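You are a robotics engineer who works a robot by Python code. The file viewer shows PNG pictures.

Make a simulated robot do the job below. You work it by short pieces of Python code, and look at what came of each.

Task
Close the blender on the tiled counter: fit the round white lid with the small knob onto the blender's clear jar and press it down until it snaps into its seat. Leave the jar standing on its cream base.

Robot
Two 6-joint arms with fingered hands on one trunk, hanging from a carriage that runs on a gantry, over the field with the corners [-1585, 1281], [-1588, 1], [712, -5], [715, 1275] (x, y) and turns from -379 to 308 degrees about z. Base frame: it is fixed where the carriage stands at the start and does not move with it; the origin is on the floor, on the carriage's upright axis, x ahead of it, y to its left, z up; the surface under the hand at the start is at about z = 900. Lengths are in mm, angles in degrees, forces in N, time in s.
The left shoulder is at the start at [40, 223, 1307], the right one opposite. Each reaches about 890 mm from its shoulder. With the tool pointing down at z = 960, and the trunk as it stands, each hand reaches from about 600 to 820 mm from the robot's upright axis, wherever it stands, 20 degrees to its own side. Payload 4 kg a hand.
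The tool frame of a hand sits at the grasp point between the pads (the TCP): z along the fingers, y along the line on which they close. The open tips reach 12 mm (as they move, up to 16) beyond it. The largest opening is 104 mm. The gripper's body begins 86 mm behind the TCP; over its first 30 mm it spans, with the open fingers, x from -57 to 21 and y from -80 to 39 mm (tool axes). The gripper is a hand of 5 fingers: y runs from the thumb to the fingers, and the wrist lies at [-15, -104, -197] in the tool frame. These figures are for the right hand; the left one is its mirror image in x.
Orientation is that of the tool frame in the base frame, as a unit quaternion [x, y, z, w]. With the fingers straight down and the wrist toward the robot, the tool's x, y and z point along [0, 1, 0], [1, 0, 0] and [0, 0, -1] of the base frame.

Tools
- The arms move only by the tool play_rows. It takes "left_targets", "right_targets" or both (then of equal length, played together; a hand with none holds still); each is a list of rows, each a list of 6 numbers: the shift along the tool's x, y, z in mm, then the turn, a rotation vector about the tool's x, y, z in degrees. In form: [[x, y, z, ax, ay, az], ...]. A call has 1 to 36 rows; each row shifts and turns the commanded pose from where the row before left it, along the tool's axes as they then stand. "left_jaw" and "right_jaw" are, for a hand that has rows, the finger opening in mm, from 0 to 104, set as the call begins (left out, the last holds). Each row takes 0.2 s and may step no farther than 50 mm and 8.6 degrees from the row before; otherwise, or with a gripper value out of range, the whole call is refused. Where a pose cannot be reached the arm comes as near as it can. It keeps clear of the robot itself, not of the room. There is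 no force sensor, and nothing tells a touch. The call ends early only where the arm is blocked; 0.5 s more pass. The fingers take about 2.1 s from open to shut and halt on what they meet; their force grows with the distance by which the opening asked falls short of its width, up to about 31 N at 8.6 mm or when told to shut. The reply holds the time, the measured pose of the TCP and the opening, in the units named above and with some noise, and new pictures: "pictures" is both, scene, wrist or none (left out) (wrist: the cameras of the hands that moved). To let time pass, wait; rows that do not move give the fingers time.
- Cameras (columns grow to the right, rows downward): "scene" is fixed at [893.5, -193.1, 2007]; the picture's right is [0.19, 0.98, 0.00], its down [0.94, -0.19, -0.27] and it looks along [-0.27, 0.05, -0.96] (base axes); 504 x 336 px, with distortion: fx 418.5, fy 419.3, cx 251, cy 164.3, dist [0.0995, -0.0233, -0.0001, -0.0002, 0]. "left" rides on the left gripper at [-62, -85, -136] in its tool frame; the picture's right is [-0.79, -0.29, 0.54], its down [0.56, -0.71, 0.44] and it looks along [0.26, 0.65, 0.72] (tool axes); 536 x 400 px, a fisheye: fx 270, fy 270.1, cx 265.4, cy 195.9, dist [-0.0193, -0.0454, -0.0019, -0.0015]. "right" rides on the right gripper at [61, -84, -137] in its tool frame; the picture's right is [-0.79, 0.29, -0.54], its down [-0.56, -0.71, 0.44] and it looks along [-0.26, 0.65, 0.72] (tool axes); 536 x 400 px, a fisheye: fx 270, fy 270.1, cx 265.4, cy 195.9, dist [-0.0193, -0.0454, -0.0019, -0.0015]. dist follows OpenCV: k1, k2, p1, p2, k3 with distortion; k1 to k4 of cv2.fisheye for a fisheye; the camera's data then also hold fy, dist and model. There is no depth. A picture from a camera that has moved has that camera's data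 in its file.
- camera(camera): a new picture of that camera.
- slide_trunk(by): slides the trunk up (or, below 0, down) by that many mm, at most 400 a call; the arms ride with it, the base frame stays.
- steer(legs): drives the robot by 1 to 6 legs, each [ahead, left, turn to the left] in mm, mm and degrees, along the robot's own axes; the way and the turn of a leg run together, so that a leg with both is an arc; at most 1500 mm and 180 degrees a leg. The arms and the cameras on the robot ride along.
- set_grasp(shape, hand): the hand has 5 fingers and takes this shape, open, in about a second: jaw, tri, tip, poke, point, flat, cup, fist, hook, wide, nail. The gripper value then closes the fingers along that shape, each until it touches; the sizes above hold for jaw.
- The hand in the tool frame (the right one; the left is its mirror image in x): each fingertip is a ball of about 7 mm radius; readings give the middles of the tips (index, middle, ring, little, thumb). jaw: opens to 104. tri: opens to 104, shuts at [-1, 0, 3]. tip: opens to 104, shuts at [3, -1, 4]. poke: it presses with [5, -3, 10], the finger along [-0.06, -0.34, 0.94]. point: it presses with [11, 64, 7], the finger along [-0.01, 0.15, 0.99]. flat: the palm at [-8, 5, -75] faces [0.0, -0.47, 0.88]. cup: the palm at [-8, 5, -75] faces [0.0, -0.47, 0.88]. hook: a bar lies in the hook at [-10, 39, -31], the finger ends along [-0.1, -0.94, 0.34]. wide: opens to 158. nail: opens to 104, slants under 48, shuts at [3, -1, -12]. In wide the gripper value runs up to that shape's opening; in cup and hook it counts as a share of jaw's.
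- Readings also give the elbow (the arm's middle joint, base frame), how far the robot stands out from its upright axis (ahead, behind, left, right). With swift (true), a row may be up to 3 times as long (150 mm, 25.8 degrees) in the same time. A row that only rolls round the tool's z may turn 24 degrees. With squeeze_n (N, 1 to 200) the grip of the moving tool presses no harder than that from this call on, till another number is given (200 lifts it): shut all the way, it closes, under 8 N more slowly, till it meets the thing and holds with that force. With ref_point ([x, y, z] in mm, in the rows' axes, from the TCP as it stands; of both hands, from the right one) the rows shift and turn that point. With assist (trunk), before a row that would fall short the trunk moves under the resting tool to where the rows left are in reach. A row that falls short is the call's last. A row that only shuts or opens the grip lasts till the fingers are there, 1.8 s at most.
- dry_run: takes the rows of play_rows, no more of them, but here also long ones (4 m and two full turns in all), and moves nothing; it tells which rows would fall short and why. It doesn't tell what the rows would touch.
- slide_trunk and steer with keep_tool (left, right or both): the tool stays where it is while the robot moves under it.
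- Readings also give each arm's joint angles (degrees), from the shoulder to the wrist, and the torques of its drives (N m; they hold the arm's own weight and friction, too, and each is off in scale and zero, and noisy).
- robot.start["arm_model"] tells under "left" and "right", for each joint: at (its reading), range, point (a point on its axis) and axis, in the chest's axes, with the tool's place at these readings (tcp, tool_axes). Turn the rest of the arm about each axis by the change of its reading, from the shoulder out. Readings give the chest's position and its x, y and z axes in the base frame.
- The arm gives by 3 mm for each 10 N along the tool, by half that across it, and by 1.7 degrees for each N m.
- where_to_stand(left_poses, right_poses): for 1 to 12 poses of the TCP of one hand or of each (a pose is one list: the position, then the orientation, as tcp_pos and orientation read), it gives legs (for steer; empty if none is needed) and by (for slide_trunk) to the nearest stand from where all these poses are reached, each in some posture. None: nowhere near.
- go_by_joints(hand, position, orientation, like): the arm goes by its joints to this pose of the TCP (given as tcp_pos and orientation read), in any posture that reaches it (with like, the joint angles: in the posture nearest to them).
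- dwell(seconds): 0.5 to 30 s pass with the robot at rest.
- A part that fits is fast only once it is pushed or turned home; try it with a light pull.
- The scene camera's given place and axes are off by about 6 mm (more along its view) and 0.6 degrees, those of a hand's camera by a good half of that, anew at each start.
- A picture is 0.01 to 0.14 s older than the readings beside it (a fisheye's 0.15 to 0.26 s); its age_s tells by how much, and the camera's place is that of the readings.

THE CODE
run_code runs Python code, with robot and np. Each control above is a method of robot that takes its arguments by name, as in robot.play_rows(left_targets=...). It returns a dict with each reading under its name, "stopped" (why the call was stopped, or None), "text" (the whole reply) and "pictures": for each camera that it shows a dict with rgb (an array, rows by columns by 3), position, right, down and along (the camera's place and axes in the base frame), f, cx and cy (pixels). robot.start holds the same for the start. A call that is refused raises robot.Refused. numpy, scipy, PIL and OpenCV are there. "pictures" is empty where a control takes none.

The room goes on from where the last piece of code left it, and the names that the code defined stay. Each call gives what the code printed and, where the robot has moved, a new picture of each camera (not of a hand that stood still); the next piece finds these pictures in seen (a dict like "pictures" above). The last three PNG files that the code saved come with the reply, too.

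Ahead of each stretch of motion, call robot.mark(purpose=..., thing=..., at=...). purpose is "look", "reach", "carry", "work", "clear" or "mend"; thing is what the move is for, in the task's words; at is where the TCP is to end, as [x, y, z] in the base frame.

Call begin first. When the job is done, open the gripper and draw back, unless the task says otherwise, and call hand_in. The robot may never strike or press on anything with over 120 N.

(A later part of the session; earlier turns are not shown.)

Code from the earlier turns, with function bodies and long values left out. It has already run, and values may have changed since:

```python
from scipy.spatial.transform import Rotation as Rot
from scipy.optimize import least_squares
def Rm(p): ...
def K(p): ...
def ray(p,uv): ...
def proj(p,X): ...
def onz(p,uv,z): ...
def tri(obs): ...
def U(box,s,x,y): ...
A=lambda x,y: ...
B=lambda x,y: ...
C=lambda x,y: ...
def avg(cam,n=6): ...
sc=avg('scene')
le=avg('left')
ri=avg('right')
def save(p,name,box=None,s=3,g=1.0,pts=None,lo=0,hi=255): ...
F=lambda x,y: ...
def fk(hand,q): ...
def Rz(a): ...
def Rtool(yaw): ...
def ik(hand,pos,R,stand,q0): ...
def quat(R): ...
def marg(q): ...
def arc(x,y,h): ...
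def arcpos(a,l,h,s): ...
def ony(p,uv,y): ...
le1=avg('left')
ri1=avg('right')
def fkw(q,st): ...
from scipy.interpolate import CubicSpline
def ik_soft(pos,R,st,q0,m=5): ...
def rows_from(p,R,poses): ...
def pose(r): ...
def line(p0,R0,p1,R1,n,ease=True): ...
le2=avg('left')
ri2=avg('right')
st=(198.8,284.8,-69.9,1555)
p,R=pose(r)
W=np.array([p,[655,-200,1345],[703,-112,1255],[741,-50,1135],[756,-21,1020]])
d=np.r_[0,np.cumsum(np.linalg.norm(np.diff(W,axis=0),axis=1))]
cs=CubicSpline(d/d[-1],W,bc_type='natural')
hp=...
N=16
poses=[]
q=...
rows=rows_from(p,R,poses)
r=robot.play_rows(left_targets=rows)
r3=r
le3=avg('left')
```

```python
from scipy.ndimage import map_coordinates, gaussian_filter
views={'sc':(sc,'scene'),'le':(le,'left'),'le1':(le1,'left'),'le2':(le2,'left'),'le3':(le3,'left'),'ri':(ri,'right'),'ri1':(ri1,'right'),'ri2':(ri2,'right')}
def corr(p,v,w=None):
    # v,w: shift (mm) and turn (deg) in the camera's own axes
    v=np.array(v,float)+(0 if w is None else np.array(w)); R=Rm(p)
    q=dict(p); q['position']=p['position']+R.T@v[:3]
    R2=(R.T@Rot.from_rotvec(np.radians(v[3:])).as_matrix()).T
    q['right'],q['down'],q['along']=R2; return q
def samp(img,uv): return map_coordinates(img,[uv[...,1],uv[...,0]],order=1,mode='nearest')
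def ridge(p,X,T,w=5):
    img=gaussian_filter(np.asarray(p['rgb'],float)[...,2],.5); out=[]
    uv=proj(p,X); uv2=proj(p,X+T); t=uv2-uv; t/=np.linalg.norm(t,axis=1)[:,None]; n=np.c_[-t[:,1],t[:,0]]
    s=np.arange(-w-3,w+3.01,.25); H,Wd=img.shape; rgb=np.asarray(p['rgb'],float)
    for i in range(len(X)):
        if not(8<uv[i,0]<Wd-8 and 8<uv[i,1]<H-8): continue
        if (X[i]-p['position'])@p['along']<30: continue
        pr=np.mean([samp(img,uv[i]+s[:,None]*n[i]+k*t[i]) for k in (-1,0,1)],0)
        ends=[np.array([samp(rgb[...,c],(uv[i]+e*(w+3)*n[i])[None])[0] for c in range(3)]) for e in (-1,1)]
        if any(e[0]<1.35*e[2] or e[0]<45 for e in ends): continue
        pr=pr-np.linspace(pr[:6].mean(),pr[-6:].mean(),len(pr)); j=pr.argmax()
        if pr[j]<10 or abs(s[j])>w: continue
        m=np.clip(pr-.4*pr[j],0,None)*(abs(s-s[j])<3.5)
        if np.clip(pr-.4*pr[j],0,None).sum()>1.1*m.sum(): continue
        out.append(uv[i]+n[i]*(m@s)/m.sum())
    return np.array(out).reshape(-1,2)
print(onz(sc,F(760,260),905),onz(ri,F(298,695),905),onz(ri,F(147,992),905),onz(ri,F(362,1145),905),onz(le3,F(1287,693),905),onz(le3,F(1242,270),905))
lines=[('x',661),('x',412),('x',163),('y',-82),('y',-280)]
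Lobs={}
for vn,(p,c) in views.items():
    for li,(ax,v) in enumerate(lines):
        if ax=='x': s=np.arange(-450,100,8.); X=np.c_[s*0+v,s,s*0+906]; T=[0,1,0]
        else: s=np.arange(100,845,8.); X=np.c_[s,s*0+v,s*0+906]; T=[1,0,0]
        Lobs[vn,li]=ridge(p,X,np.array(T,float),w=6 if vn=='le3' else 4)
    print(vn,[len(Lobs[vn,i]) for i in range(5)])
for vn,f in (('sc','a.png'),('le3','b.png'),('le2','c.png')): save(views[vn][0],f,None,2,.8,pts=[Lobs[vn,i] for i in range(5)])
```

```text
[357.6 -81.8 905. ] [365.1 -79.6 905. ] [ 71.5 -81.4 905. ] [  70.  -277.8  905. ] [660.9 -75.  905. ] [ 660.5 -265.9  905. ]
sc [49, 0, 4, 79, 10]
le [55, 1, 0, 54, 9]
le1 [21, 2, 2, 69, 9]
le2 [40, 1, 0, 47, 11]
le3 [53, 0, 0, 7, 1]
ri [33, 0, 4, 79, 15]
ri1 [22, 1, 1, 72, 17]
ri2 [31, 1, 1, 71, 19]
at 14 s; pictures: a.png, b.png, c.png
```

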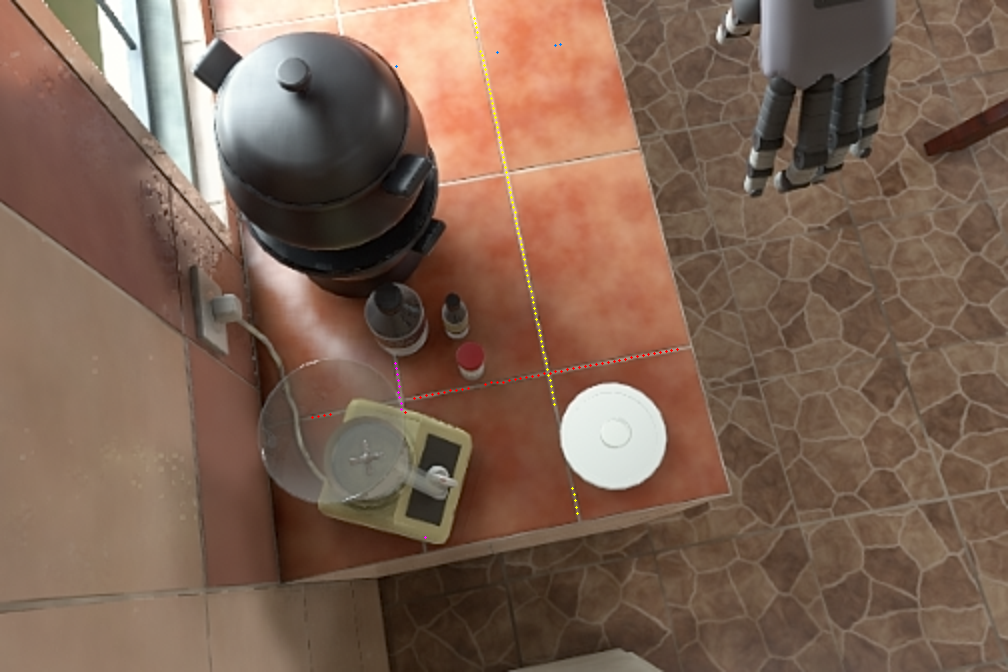

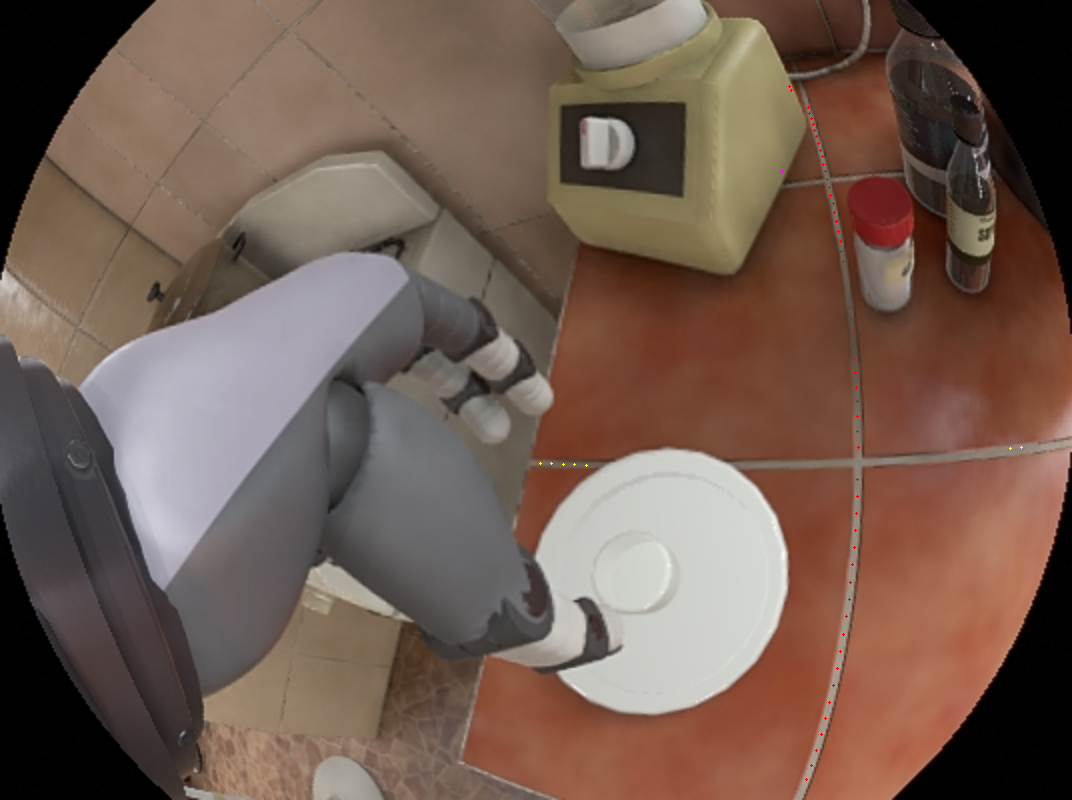

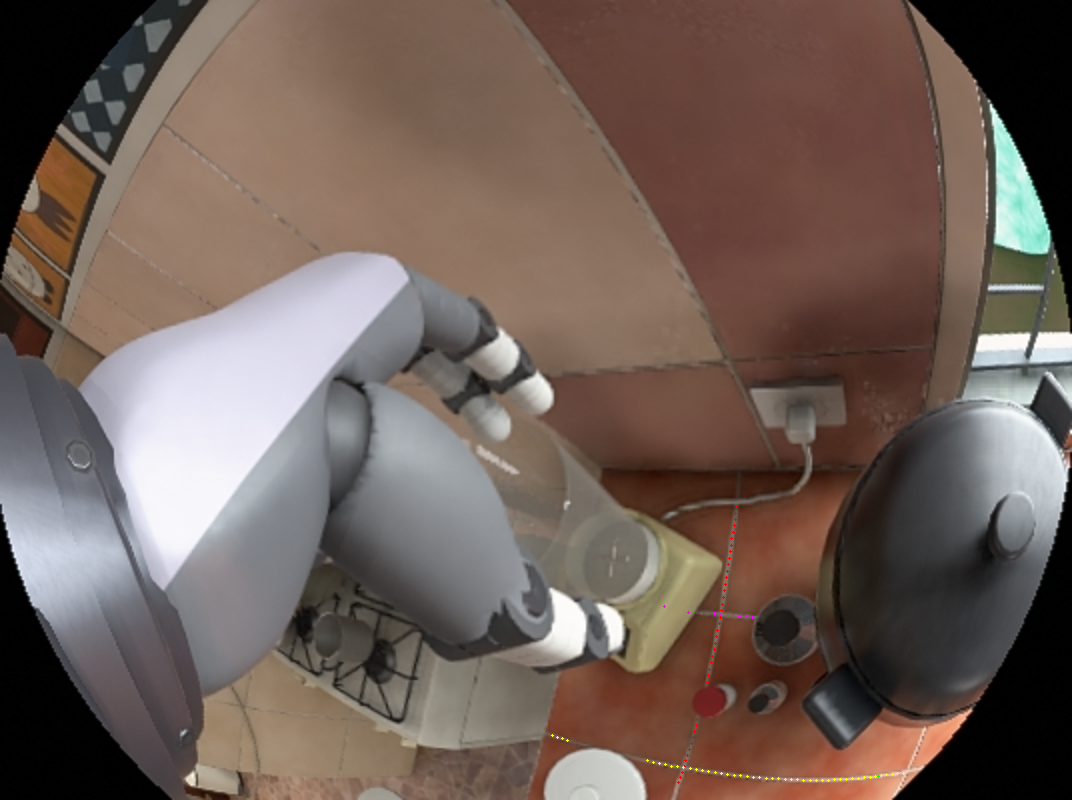

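```python
Lp=np.array([661,364,70,-79,-275.]); zc=903.; ang=0.
Cc={'scene':np.zeros(6),'left':np.zeros(6),'right':np.zeros(6)}; Vw={k:np.zeros(6) for k in views}
def cam(vn): p,c=views[vn]; return corr(p,Cc[c],Vw.get(vn))
def detect(w):
    for vn in views:
        p=cam(vn)
        for li,v in enumerate(Lp):
            if li<3: s=np.arange(-450,100,8.); X=np.c_[s*0+v,s,s*0+zc]; T=[0,1,0]
            else: s=np.arange(-100,845,8.); X=np.c_[s,s*0+v,s*0+zc]; T=[1,0,0]
            X=X@Rz(ang).T
            Lobs[vn,li]=ridge(p,X,np.array(T,float),w=w+(3 if vn=='le3' else 0))
D=lambda x,y:U((200,170),5,x,y)
PT={'red':{'sc':A(677,290),'le':B(637,945),'le2':D(773,905),'le3':F(1319,302)},
    'pan1':{'sc':A(570,485),'le':B(637,678),'le3':F(1029,154)},
    'pan2':{'sc':A(652,514),'le':B(568,740),'le3':F(1025,296)},
    'pan3':{'sc':A(601,716),'le':B(525,573),'le3':F(841,274)},
    'pan4':{'sc':A(516,692),'le':B(590,517),'le3':F(842,158)},
    'corner':{'sc':A(1326,633),'ri':C(152,178),'le':F(985,753),'le3':F(692,1144)},
    'potk':{'sc':F(440,107),'le2':U((0,0),2,1014,525)},
    'bot':{'sc':F(584,445),'le':B(855,900),'le2':D(950,718)}}
def BA():
    global Lp,zc,ang,PX
    vs=list(views); cs_=list(Cc); ks=list(PT)
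    X0=[tri([(cam(v),uv) for v,uv in PT[k].items()])[0] for k in ks]
    x0=np.r_[np.concatenate([Cc[c] for c in cs_]),np.concatenate([Vw[v] for v in vs]),Lp,zc,ang,np.ravel(X0)]
    nv=len(vs); o=18+6*nv
    nrm={k:(ray(views[k[0]][0],uv)@Rm(views[k[0]][0]).T if len(uv) else None) for k,uv in Lobs.items()}
    def f(x,split=False):
        res=[];info={}
        cams={v:corr(views[v][0],x[6*cs_.index(views[v][1]):][:6],x[18+6*i:][:6]) for i,v in enumerate(vs)}
        L=x[o:o+5]; z=x[o+5]; Ra=Rz(x[o+6])
        for (vn,li),n in nrm.items():
            if n is None: continue
            p=cams[vn]; d=n@Rm(p)
            P=Ra@([L[li],0,z] if li<3 else [0,L[li],z]); T=Ra@([0,1,0] if li<3 else [1,0,0])
            N=np.cross(P-p['position'],T); N/=np.linalg.norm(N); e=d@N*p['f']; info[vn,li]=e
            e=e/.4; e=np.sign(e)*np.sqrt(np.log1p(e**2))  # robust
            res.append(e*min(1,np.sqrt(12/len(e))))
        for j,k in enumerate(ks):
            X=x[o+7+3*j:][:3]
            for v,uv in PT[k].items(): e=proj(cams[v],X)-uv; res.append(e/.5); info[k,v]=e
        for i,c in enumerate(cs_):
            sg=np.array([4,4,7,.45,.45,.45]) if c=='scene' else np.array([2.5,2.5,2.5,.3,.3,.3]); res.append(x[6*i:6*i+6]/sg)
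        for i,v in enumerate(vs): res.append(x[18+6*i:][:6]/(np.array([.6,.6,.6,.1,.1,.1]) if views[v][1]!='scene' else 1e-3))
        res.append([(z-900)/10])
        return info if split else np.concatenate(res)
    s=least_squares(f,x0); x=s.x
    for i,c in enumerate(cs_): Cc[c]=x[6*i:6*i+6]
    for i,v in enumerate(vs): Vw[v]=x[18+6*i:][:6]
    Lp=x[o:o+5]; zc=x[o+5]; ang=x[o+6]; PX={k:x[o+7+3*j:][:3] for j,k in enumerate(ks)}
    sd=np.sqrt(np.diag(np.linalg.inv(s.jac.T@s.jac)))
    return f(x,True),sd,o
np.set_printoptions(precision=2)
detect(4); BA(); detect(2.5); info,sd,o=BA()
print(Cc,Lp,zc,ang,'sd',sd[:18],sd[o:o+7]); print(Vw); print(PX)
for k,e in info.items():
    if isinstance(k[1],str): print(k,e,end='; ')
print()
for vn in views: print(vn,[(len(info[vn,i]),round(float(np.median(info[vn,i])),2),round(float(np.median(abs(info[vn,i]))),2)) for i in range(5) if (vn,i) in info])
```

```text
{'scene': array([ 1.02,  2.97,  1.46, -0.24,  0.24, -0.19]), 'left': array([-3.91,  1.14,  1.45,  0.12,  0.37, -0.18]), 'right': array([ 0.59,  2.08, -1.18, -0.2 , -0.29, -0.12])} [ 664.    363.15   61.64  -76.46 -277.24] 894.4914510344889 -0.20674435434223287 sd [2.76 3.1  2.64 0.16 0.13 0.15 1.4  1.34 1.6  0.09 0.14 0.12 1.51 1.61
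 1.58 0.13 0.12 0.13] [1.08 0.93 1.15 1.31 1.4  2.16 0.14]
{'sc': array([ 0.,  0.,  0., -0.,  0., -0.]), 'le': array([ 0.43,  0.48,  0.04, -0.13,  0.04, -0.  ]), 'le1': array([ 0.15,  0.06,  0.19, -0.01,  0.03, -0.05]), 'le2': array([-0.04, -0.33,  0.19,  0.07, -0.03,  0.02]), 'le3': array([-0.76, -0.15, -0.34,  0.08, -0.  ,  0.01]), 'ri': array([-0.26, -0.01,  0.31,  0.02, -0.01, -0.03]), 'ri1': array([ 0.05,  0.15, -0.09, -0.04, -0.01, -0.02]), 'ri2': array([ 0.25, -0.02, -0.29, -0.  , -0.02,  0.04])}
{'red': array([ 637.78, -179.13,  968.06]), 'pan1': array([ 731.47, -248.52,  999.72]), 'pan2': array([ 747.04, -211.71,  960.83]), 'pan3': array([ 836.74, -253.04,  962.55]), 'pan4': array([ 820.31, -288.41, 1001.15]), 'corner': array([862.6 , 119.35, 893.28]), 'potk': array([ 418.45, -295.77, 1299.63]), 'bot': array([ 567.22, -263.44, 1044.84])}
('red', 'sc') [-0.17 -0.19]; ('red', 'le') [-0.12 -0.11]; ('red', 'le2') [-0.33 -0.16]; ('red', 'le3') [0.15 0.06]; ('pan1', 'sc') [-0.59  0.25]; ('pan1', 'le') [0.58 1.91]; ('pan1', 'le3') [-0.81 -0.08]; ('pan2', 'sc') [-0.05  0.11]; ('pan2', 'le') [-0.08  0.17]; ('pan2', 'le3') [-0.   -0.05]; ('pan3', 'sc') [-0.22 -0.34]; ('pan3', 'le') [ 0.08 -0.19]; ('pan3', 'le3') [-0.14  0.21]; ('pan4', 'sc') [-0.51 -0.41]; ('pan4', 'le') [-0.28  0.06]; ('pan4', 'le3') [-0.2   0.18]; ('corner', 'sc') [-0.3  -0.15]; ('corner', 'ri') [-0.35  0.58]; ('corner', 'le') [-0.7   0.59]; ('corner', 'le3') [-0.31 -0.37]; ('potk', 'sc') [0.54 0.02]; ('potk', 'le2') [ 0.03 -0.26]; ('bot', 'sc') [-0.41  0.16]; ('bot', 'le') [0.08 0.01]; ('bot', 'le2') [0.01 0.37]; 
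sc [(53, -0.17, 0.17), (35, 0.11, 0.15), (80, 0.06, 0.11), (14, 0.1, 0.15)]
le [(57, -0.01, 0.09), (34, -0.14, 0.23), (56, -0.09, 0.1), (9, -0.06, 0.06)]
le1 [(23, 0.11, 0.15), (20, -0.14, 0.14), (19, 0.19, 0.27), (71, -0.0, 0.14), (24, 0.04, 0.1)]
le2 [(41, 0.01, 0.13), (7, -0.04, 0.05), (49, 0.0, 0.06), (10, -0.06, 0.08)]
le3 [(58, 0.09, 0.1), (27, -0.01, 0.12), (13, -0.02, 0.17)]
ri [(33, -0.01, 0.07), (39, 0.01, 0.16), (42, -0.04, 0.06), (90, -0.04, 0.1), (24, 0.06, 0.07)]
ri1 [(28, -0.04, 0.06), (39, 0.09, 0.1), (48, -0.04, 0.15), (92, 0.07, 0.14), (24, 0.01, 0.08)]
ri2 [(34, -0.15, 0.15), (40, 0.03, 0.03), (47, 0.05, 0.11), (87, 0.06, 0.1), (21, -0.03, 0.12)]
at 14 s; pictures: none, as the robot has not moved
```

```python
def sphere_outline(p,c,rad=7,n=40):
    d=c-p['position']; d/=np.linalg.norm(d); a=np.cross(d,[0,0,1]); a/=np.linalg.norm(a); b=np.cross(d,a)
    t=np.linspace(0,2*np.pi,n); return proj(p,c+rad*(np.cos(t)[:,None]*a+np.sin(t)[:,None]*b))
p,R=pose(r3); tips=p+np.array(r3['left_fingertips'])[[0,1,4]]@R.T
cl=corr(le3,Cc['left'])
save(le3,'a.png',(200,160,330,350),6,1,pts=[np.vstack([sphere_outline(le3,t) for t in tips]),np.vstack([sphere_outline(cl,t) for t in tips])])
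save(le3,'b.png',(260,215,405,365),8,1,lo=150,hi=235)
save(ri,'c.png',(135,92,195,145),16,1,lo=100,hi=230)
```

```text
at 14 s; pictures: a.png, b.png, c.png
```

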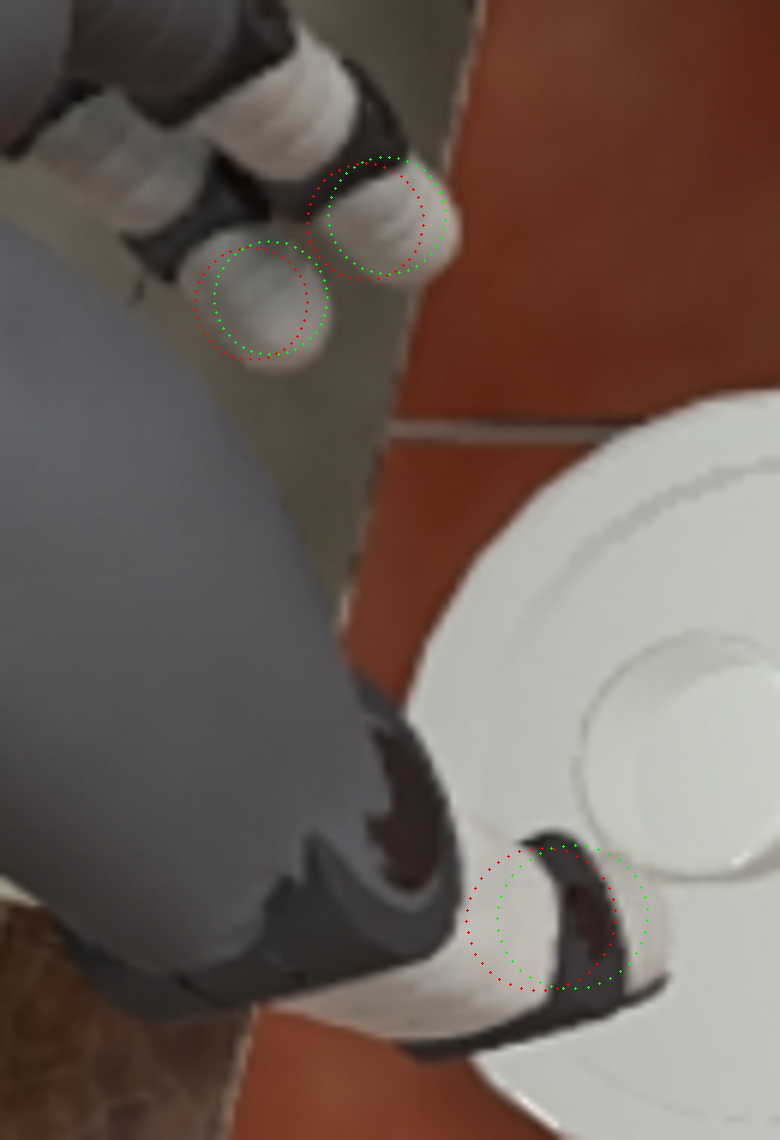

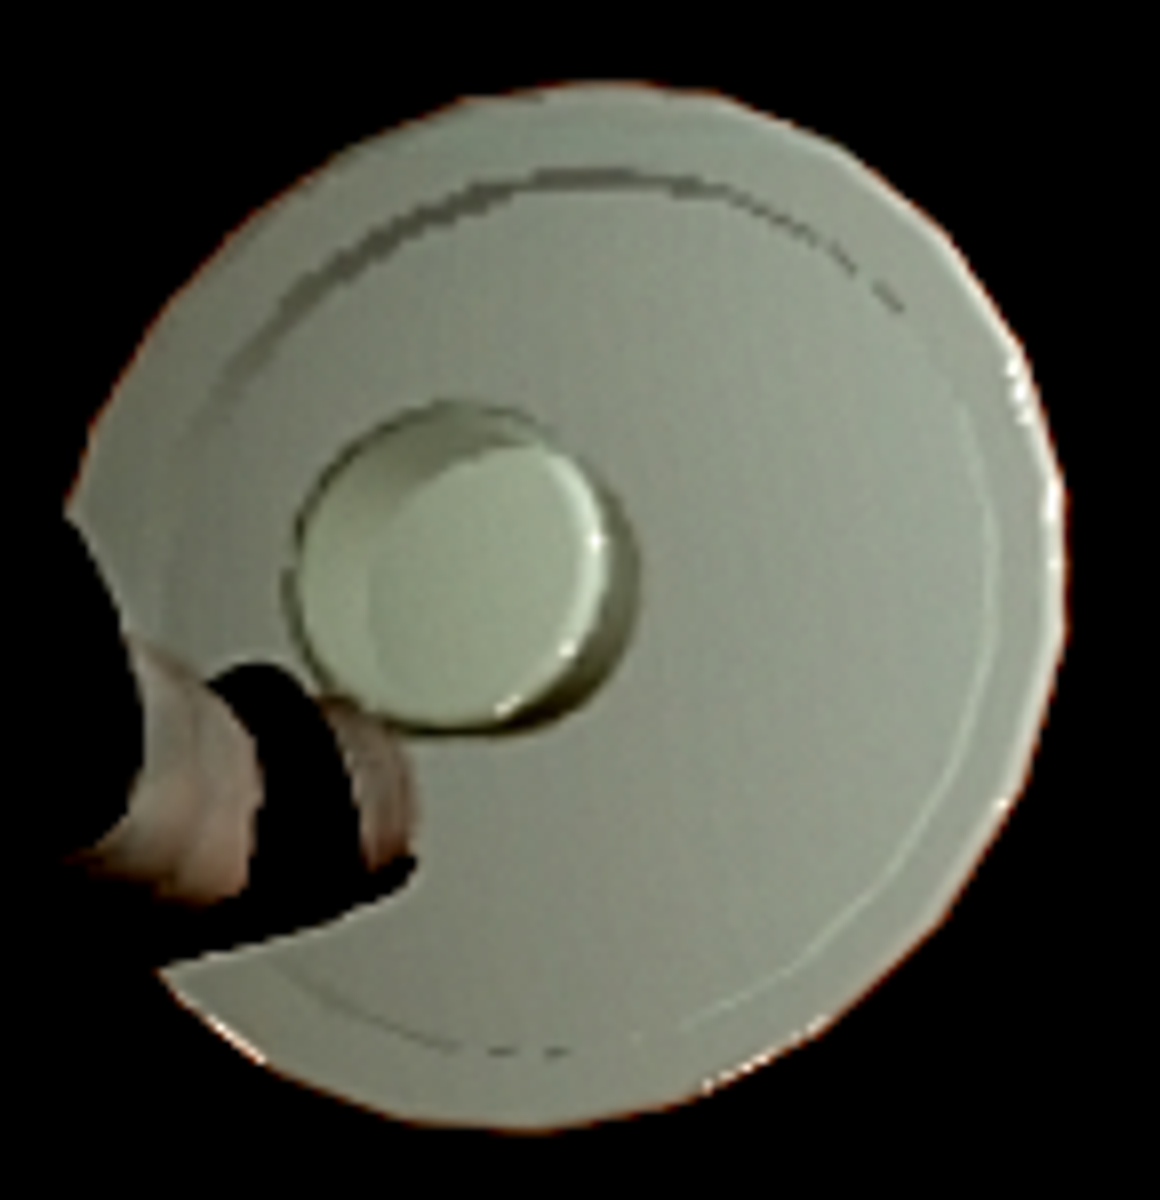

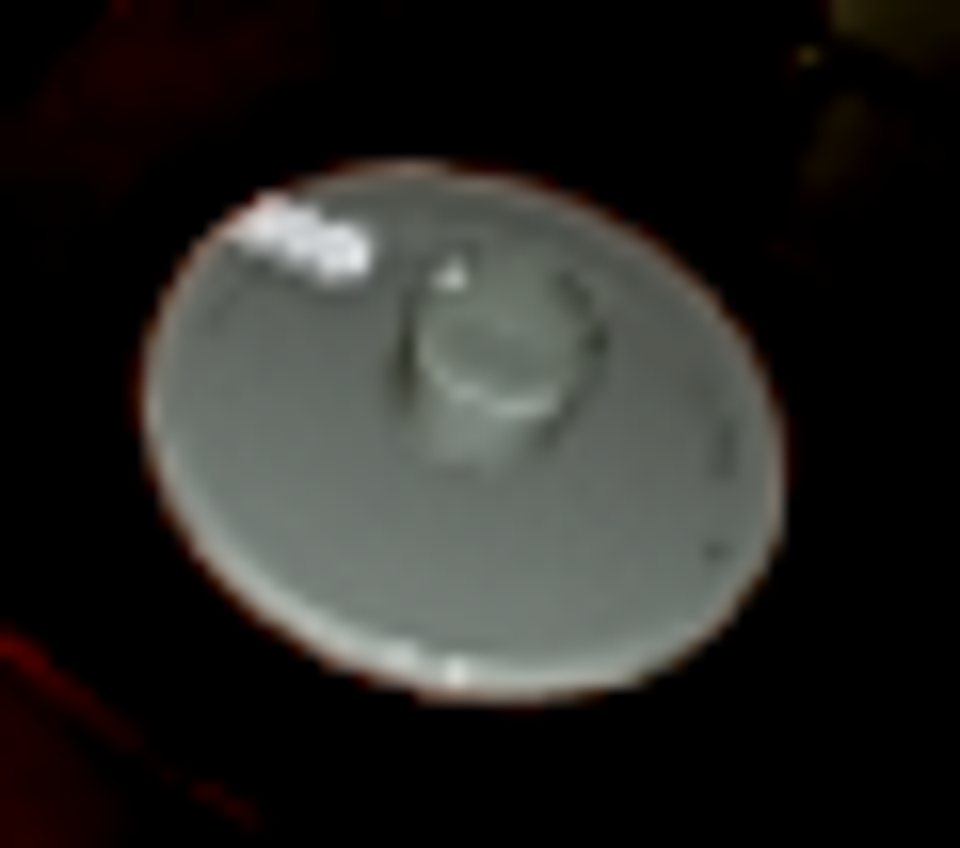

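```python
def circ(c,rad,n=90,R=np.eye(3)):
    t=np.linspace(0,2*np.pi,n,endpoint=False); return np.array(c)+rad*np.c_[np.cos(t),np.sin(t),0*t]@R.T
def outline(p,c,rad,w=5,minstep=50,n=90,R=np.eye(3)):
    img=np.asarray(p['rgb'],float)[...,2]; uv=proj(p,circ(c,rad,n,R)); t=np.roll(uv,-1,0)-np.roll(uv,1,0); nn=np.c_[t[:,1],-t[:,0]]; nn/=np.linalg.norm(nn,axis=1)[:,None]
    if np.mean(np.sum(nn*(uv-uv.mean(0)),1))<0: nn=-nn
    s=np.arange(-w,w+.01,.1); out=[]; H,Wd=img.shape
    for i in range(n):
        if not(w<uv[i,0]<Wd-w-1 and w<uv[i,1]<H-w-1): continue
        pr=samp(img,uv[i]+s[:,None]*nn[i]); a=pr[:10].mean(); b=pr[-10:].mean()
        if a-b<minstep or a<110: continue
        g=-np.gradient(gaussian_filter(pr,4)); j=g.argmax()
        if 10<j<len(s)-10: out.append(uv[i]+s[j]*nn[i])
    return np.array(out).reshape(-1,2)
def fitc(obs,x0,fix=None):
    def f(x):
        res=[]
        for p,uv in obs:
            X=onz(p,np.array(uv),x[2]); e=np.hypot(X[:,0]-x[0],X[:,1]-x[1])-x[3]
            res.append(e*p['f']/np.linalg.norm(X-p['position'],axis=1))
        if fix: res.append([10*(x[k]-v) for k,v in fix.items()])
        return np.concatenate(res)
    s=least_squares(f,x0,loss='soft_l1',f_scale=.4); return s.x,np.median(abs(s.fun))
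x=np.array([763,-14,912,69.])
for it in range(2):
    ob={v:outline(cam(v),x[:3],x[3],w=8 if v=='le3' and it==0 else 4) for v in ('sc','le','le2','le3','ri','ri1')}
    x,e=fitc([(cam(v),u) for v,u in ob.items() if len(u)],x); print('lid',x,e,{v:len(u) for v,u in ob.items()})
lid0=x
for v in ob: print(v,fitc([(cam(v),ob[v])],x,fix={2:x[2]}))
E=lambda L:np.array([U((260,215),8,*a) for a in L])
kt=E([(300,560),(320,490),(360,440),(420,405),(470,400),(530,418),(580,470),(607,530),(602,610),(567,670),(510,714),(440,729),(370,715),(320,675),(298,620)])
kb=E([(640,570),(630,630),(600,685),(550,722),(480,738),(625,500)])
ring=E([(240,380),(320,290),(420,225),(540,188),(640,185),(760,215),(900,305),(985,480),(992,600),(940,800),(790,965),(690,1025),(555,1052),(430,1045),(300,985)])
print('knob top',fitc([(cam('le3'),kt)],[x[0],x[1],935,19],fix={0:x[0],1:x[1]}))
print('knob base',fitc([(cam('le3'),kb)],[x[0],x[1],915,19],fix={0:x[0],1:x[1]}))
print('ring',fitc([(cam('le3'),ring)],[x[0],x[1],915,59],fix={0:x[0],1:x[1]}))
print('knob top 2view',fitc([(cam('le3'),kt),(cam('sc'),[A(1001,482),A(1079,482),A(1040,445),A(1040,519),A(1012,455),A(1067,509)])],[x[0],x[1],935,19]))
save(sc,'a.png',(120,170,245,280),9,1,lo=50,hi=170)
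save(le,'b.png',(420,70,520,200),9,1,lo=40,hi=150)
save(le2,'c.png',(230,195,340,310),9,1,lo=50,hi=160)
```

```text
lid [764.01 -14.39 908.67  69.43] 0.30973115001707263 {'sc': 90, 'le': 90, 'le2': 43, 'le3': 81, 'ri': 90, 'ri1': 87}
lid [764.04 -14.4  908.67  69.42] 0.30572175158510845 {'sc': 90, 'le': 90, 'le2': 43, 'le3': 77, 'ri': 90, 'ri1': 88}
sc (array([763.45, -14.23, 908.67,  69.11]), np.float64(0.07392737591034661))
le (array([764.19, -13.43, 908.67,  69.75]), np.float64(0.16891152589531575))
le2 (array([762.72, -12.85, 908.67,  70.78]), np.float64(0.12612093086542675))
le3 (array([764.15, -14.6 , 908.67,  69.19]), np.float64(0.30087173162143516))
ri (array([763.96, -14.37, 908.67,  70.74]), np.float64(0.33300172420917784))
ri1 (array([763.44, -14.96, 908.67,  70.73]), np.float64(0.3032018709582311))
knob top (array([764.04, -14.42, 931.23,  19.55]), np.float64(0.2907954351619119))
knob base (array([764.04, -14.4 , 916.13,  18.66]), np.float64(0.1224304905151675))
ring (array([764.04, -14.39, 897.57,  58.58]), np.float64(0.27295785344683876))
knob top 2view (array([763.83, -14.81, 931.54,  19.53]), np.float64(0.22560533246367395))
at 14 s; pictures: a.png, b.png, c.png
```

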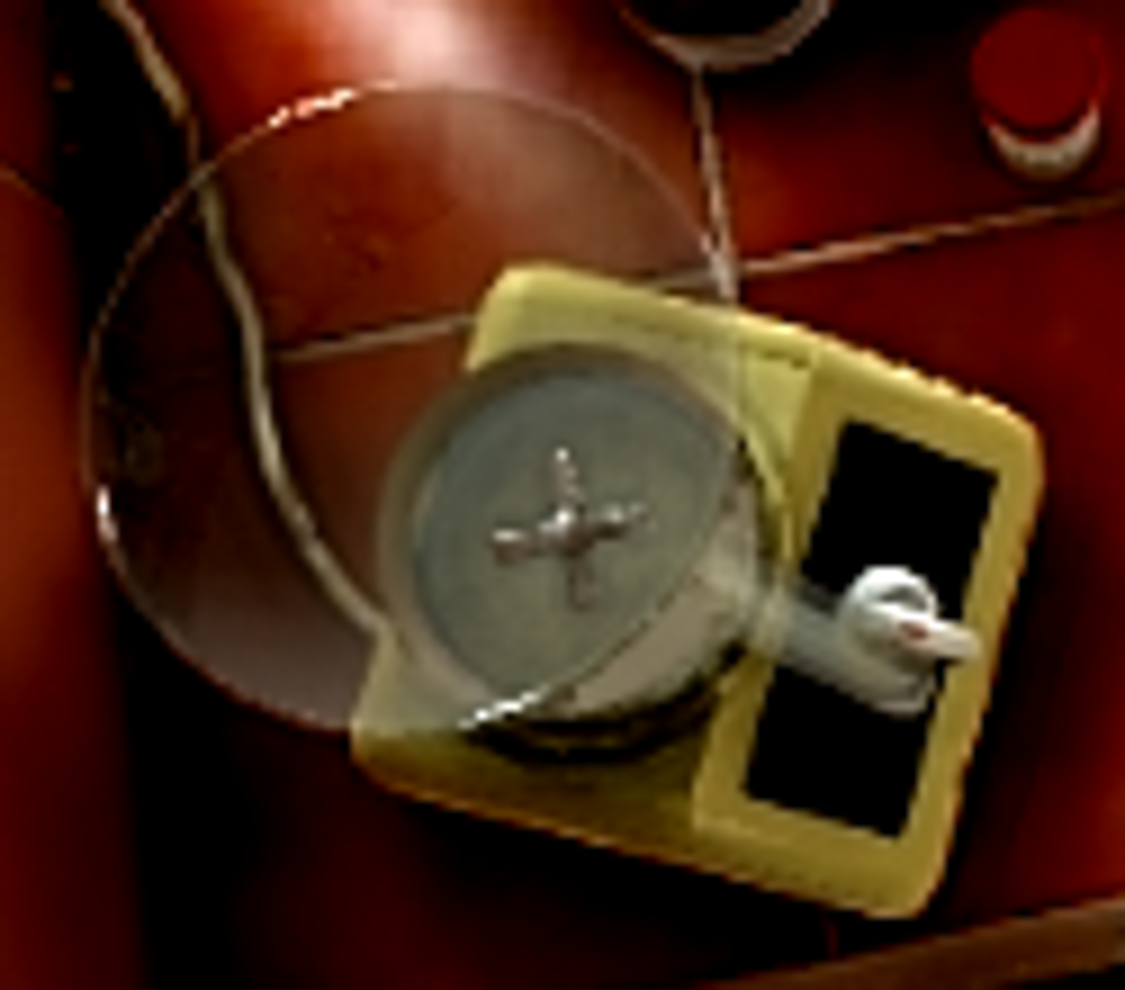

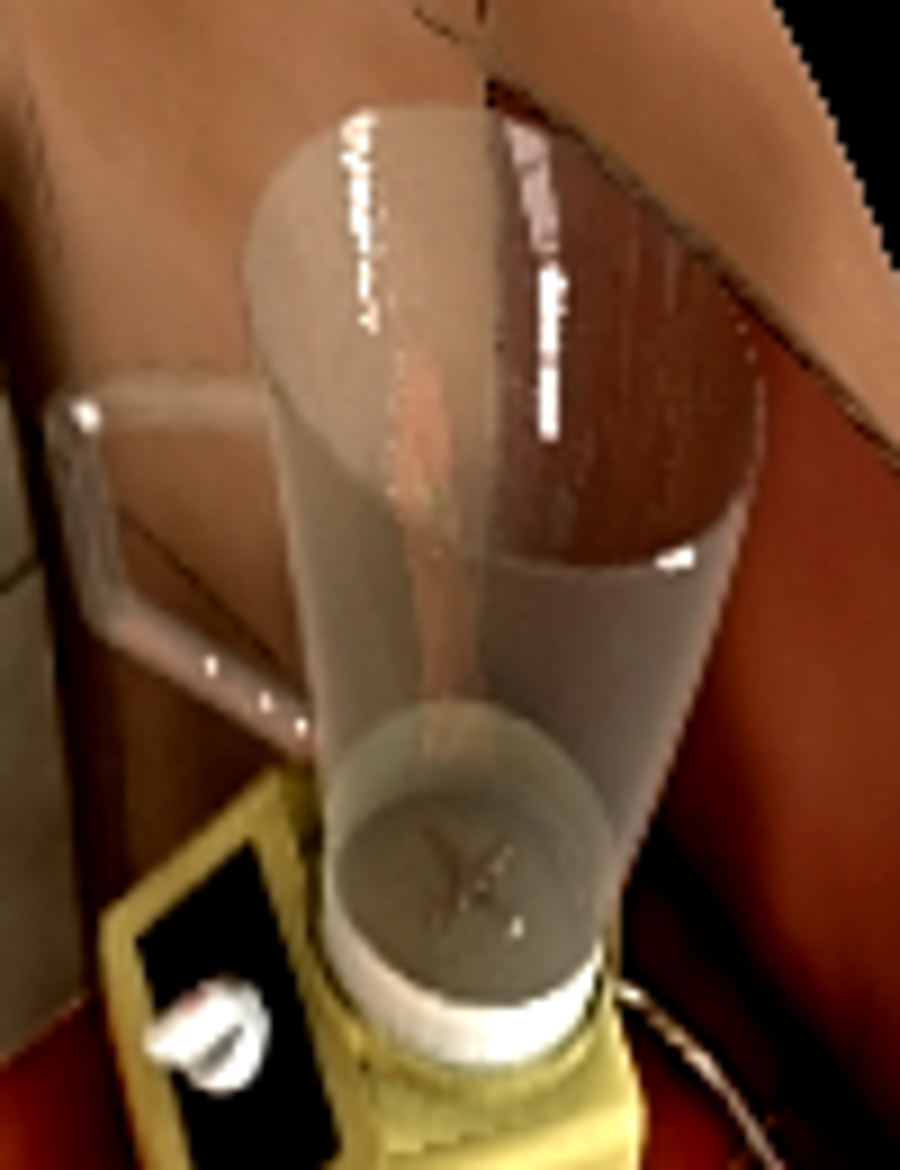

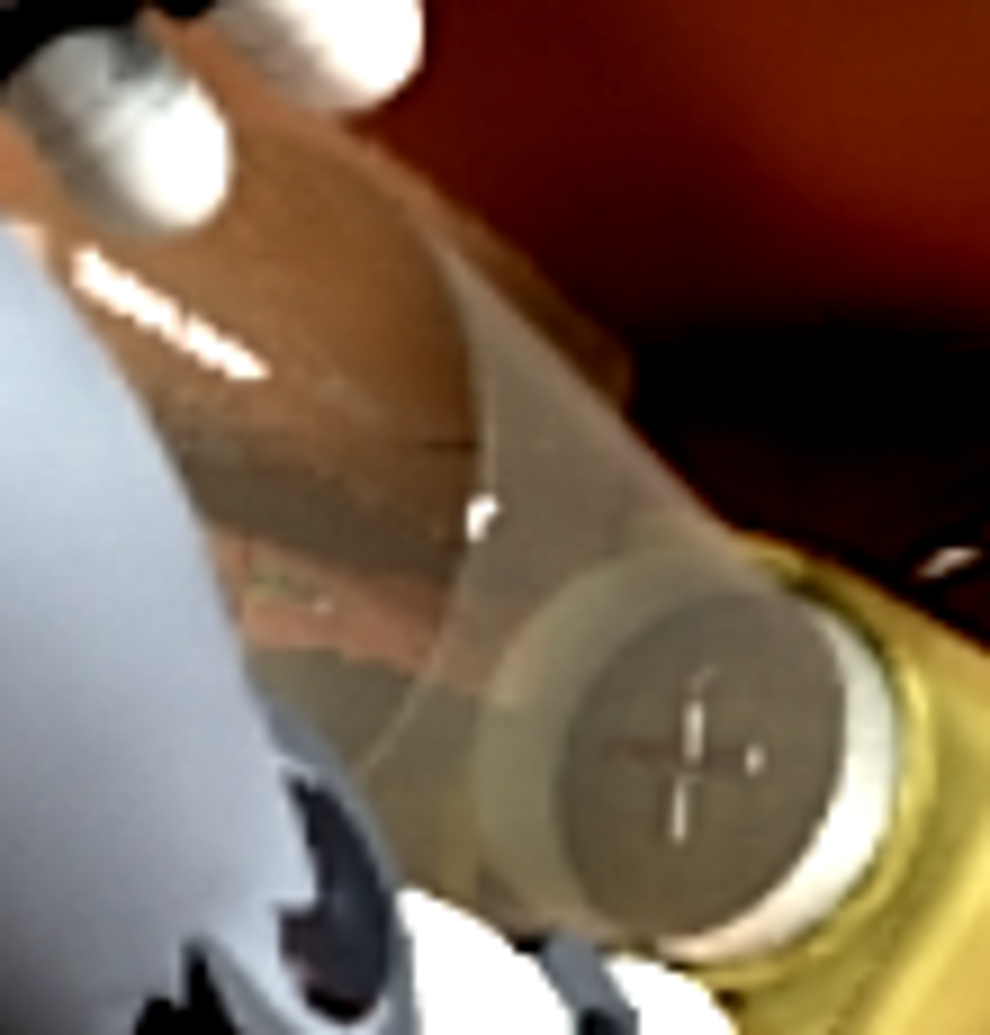

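```python
kf=E([(368,600),(378,545),(402,503),(470,457),(520,443),(385,680)])
print('knob foot+floor',fitc([(cam('le3'),np.vstack([kb,kf]))],[764,-14.4,915,19],fix={0:764.04,1:-14.4}),fitc([(cam('le3'),np.vstack([kb,kf]))],[764,-14.4,915,19]))
print('knob floor',fitc([(cam('le3'),kf)],[764,-14.4,915,19],fix={0:764.04,1:-14.4}))
print('ring free',fitc([(cam('le3'),ring)],[764,-14.4,900,58],fix={2:897.6}))
G=lambda box,s,L:np.array([U(box,s,*a) for a in L])
rs=G((120,170),9,[(88,400),(100,320),(140,240),(195,178),(280,120),(345,94),(420,86),(500,92),(580,120),(650,170),(710,245),(738,330),(742,410),(715,520),(665,595),(600,655),(520,703),(470,722),(400,735),(320,724),(230,685),(150,615),(103,520)])
rl=G((420,70),9,[(245,260),(265,190),(310,140),(370,112),(440,102),(510,112),(762,400),(752,480),(720,530),(675,560),(600,572),(520,565),(440,535),(350,470),(290,400),(255,330)])
r2_=G((230,195),9,[(420,225),(460,295),(485,380),(490,450),(480,520),(460,590),(430,670),(395,730),(365,770)])
obs=[(cam('sc'),rs),(cam('le'),rl),(cam('le2'),r2_)]
jar,e=fitc(obs,[750,-317,1240,67]); print('rim',jar,e)
for o_ in obs[:2]: print(fitc([o_],jar,fix={2:jar[2]}))
print('blade',tri([(cam('sc'),U((120,170),9,568,532)),(cam('le'),U((420,70),9,465,880)),(cam('le2'),U((230,195),9,688,760))]))
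for vn,f,box in (('ri','a.png',(240,70,340,175)),('le1','b.png',(150,270,260,370)),('ri2','c.png',(60,20,140,120))):
    save(views[vn][0],f,box,9,1,lo=20,hi=150,pts=[proj(cam(vn),circ(jar[:3],jar[3],60))])
```

```text
knob foot+floor (array([764.04, -14.4 , 913.98,  18.1 ]), np.float64(0.11457694035245153)) (array([755.85, -12.36, 933.57,  16.67]), np.float64(0.276504405149034))
knob floor (array([764.04, -14.4 , 911.79,  18.96]), np.float64(0.18353293819530425))
ring free (array([764.27, -14.05, 897.6 ,  58.63]), np.float64(0.22208339044633668))
rim [ 750.29 -317.16 1250.13   64.99] 0.25214972582159273
(array([ 750.59, -317.02, 1250.13,   64.81]), np.float64(0.21036073849437215))
(array([ 750.26, -318.41, 1250.13,   65.36]), np.float64(0.13816701873404244))
blade (array([ 751.49, -317.51, 1037.14]), [array([0.6, 0.2]), array([0.5, 0.3]), array([-0.4, -0.4])])
at 14 s; pictures: a.png, b.png, c.png
```

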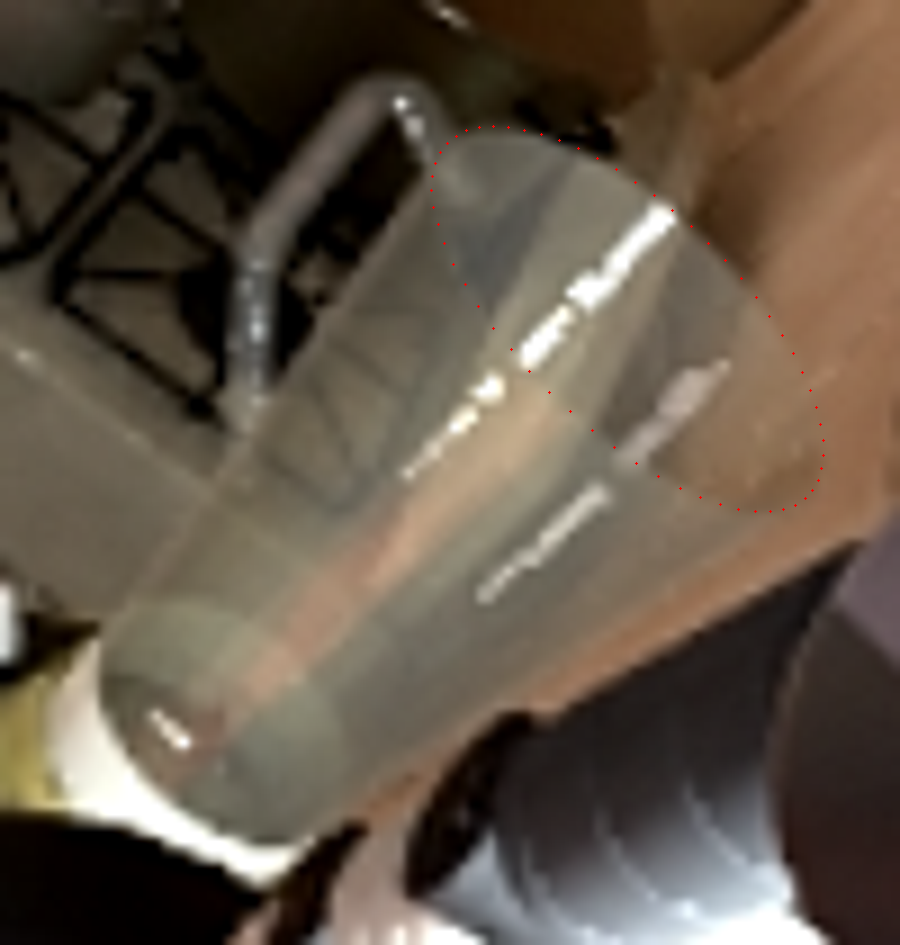

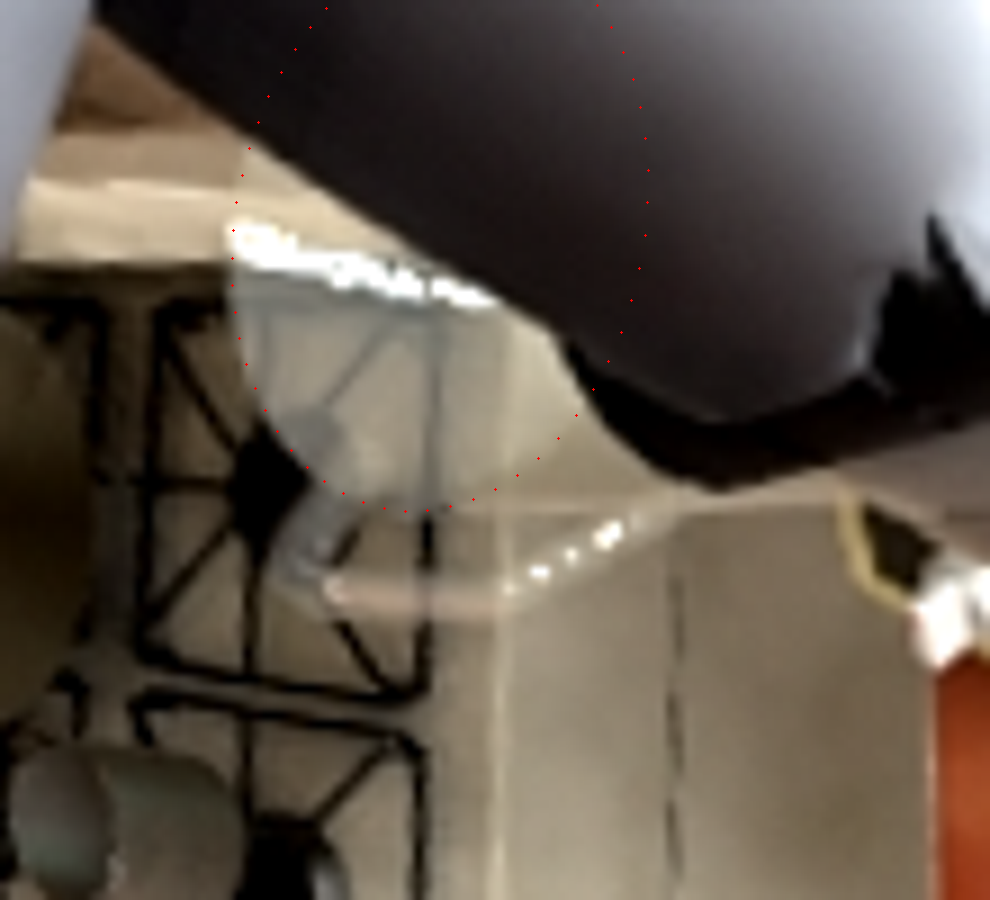

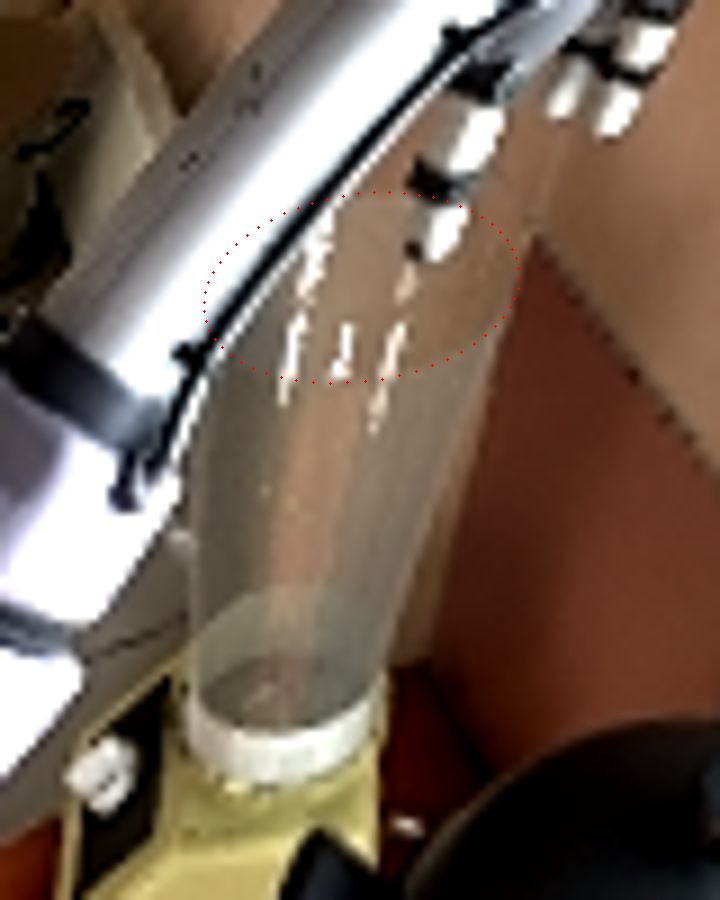

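```python
robot.mark(purpose="reach",thing="round white lid",at=[764,-14.4,926])
p,R=pose(r3); Rg=Rtool(-55.4)
poses=[([760.5,-19.3,1008],Rg),([763,-15.8,986],Rg),([764,-14.4,962],Rg),([764,-14.4,943],Rg),([764,-14.4,931],Rg),([764,-14.4,926],Rg)]
r=robot.play_rows(left_targets=rows_from(p,R,poses),left_jaw=62)
def show(r): print({k[5:] if k.startswith('left') else k:r[k] for k in ('stopped','clock','left_tcp_pos','left_orientation','left_finger_gap','left_joint torques','left_joint angles')},np.array(r['left_fingertips'])[[0,1,4]].tolist())
show(r); r4=r; le4=avg('left',4); cl=corr(le4,Cc['left'])
save(le4,'a.png',(170,130,420,380),4,1,pts=[proj(cl,circ([764,-14.4,931.4],19.5)),proj(cl,circ([764,-14.4,908.7],69.3))])
```

```text
{'stopped': None, 'clock': 15.6, 'tcp_pos': [765.7, -17.4, 930.1], 'orientation': [0.955, 0.297, 0.002, 0.001], 'finger_gap': 61.3, 'joint torques': [4.63, 5.67, 1.31, 2.89, -0.31, -0.34, -0.02], 'joint angles': [2.8, 16.2, 0.0, 70.9, 8.0, -38.0, 14.2]} [[-9.4, 37.9, 3.1], [9.7, 35.4, 3.4], [0.2, -39.5, 3.4]]
left pos sd [0. 0. 0.] along sd(deg) [0. 0. 0.]
at 16 s; pictures: scene, left, a.png
```

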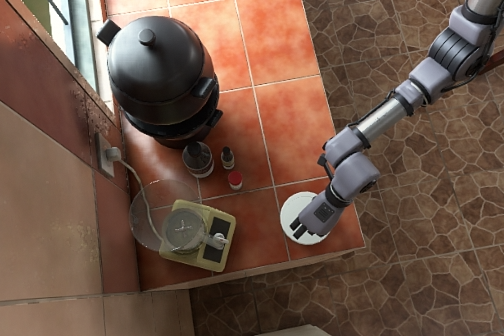

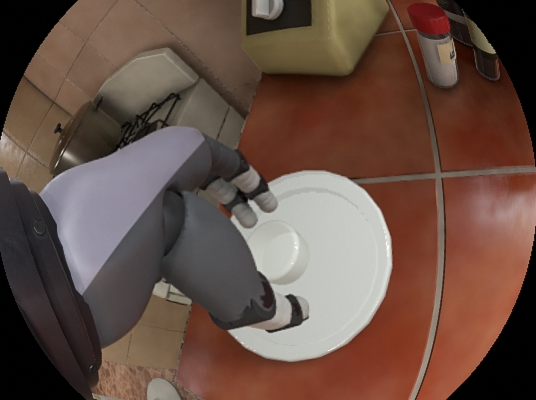

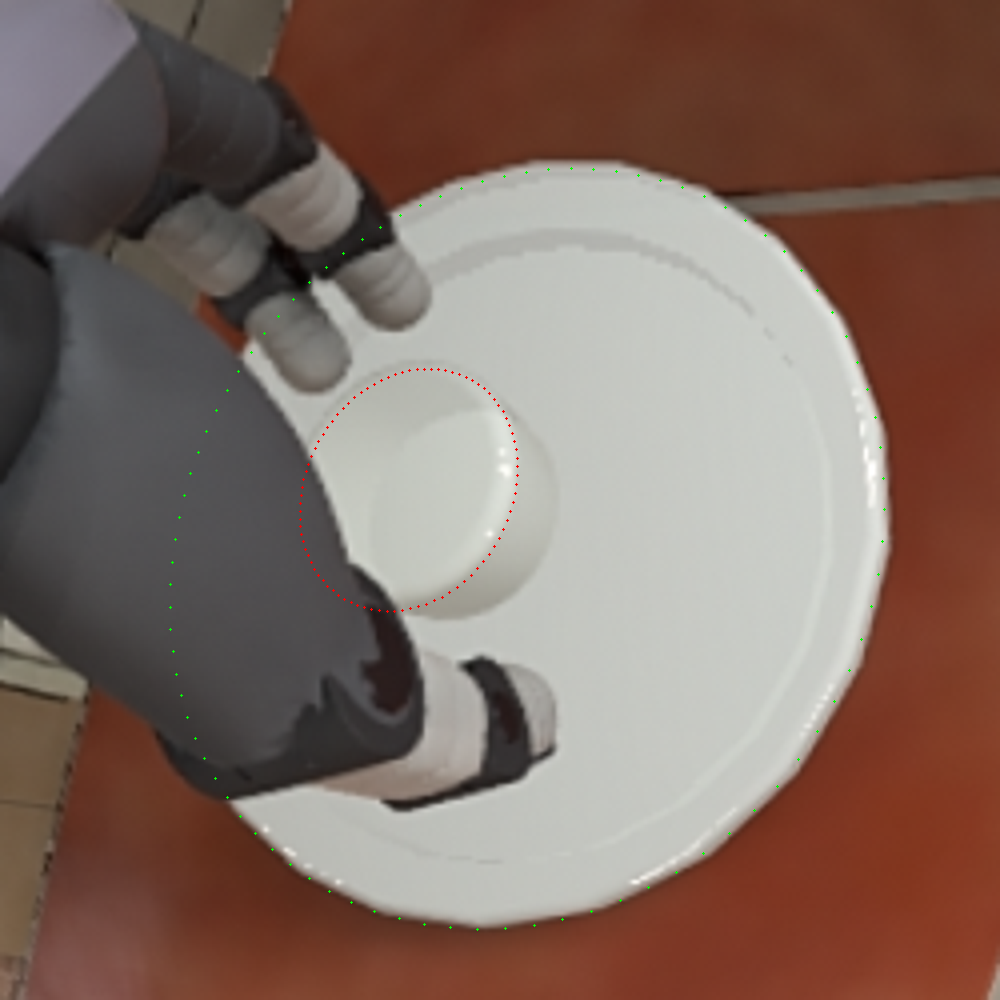

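```python
kt4=G((170,130),4,[(425,360),(470,370),(505,410),(516,460),(505,520),(470,570),(420,603),(350,395),(312,450)])
kb4=G((170,130),4,[(556,490),(548,545),(520,590),(470,617),(430,617),(535,440)])
print('top',fitc([(cam('le3'),kt),(cl,kt4)],[764,-14.4,931,19.5]))
print('foot',fitc([(cam('le3'),kb),(cl,kb4)],[764,-14.4,916,19.5],fix={3:19.5}))
o4=outline(cl,[764,-14.4,909],69.5,w=6)
print('outline',fitc([(cam('le3'),ob['le3']),(cl,o4)],lid0))
save(le4,'a.png',(215,170,395,360),6,1,lo=150,hi=235)
```

```text
top (array([762.88, -14.69, 933.51,  19.39]), np.float64(0.28804264956769987))
foot (array([766.17, -15.43, 912.7 ,  19.49]), np.float64(0.23621537176967142))
outline (array([762.39, -14.49, 912.06,  68.31]), np.float64(0.4383963028850006))
at 16 s; pictures: a.png
```

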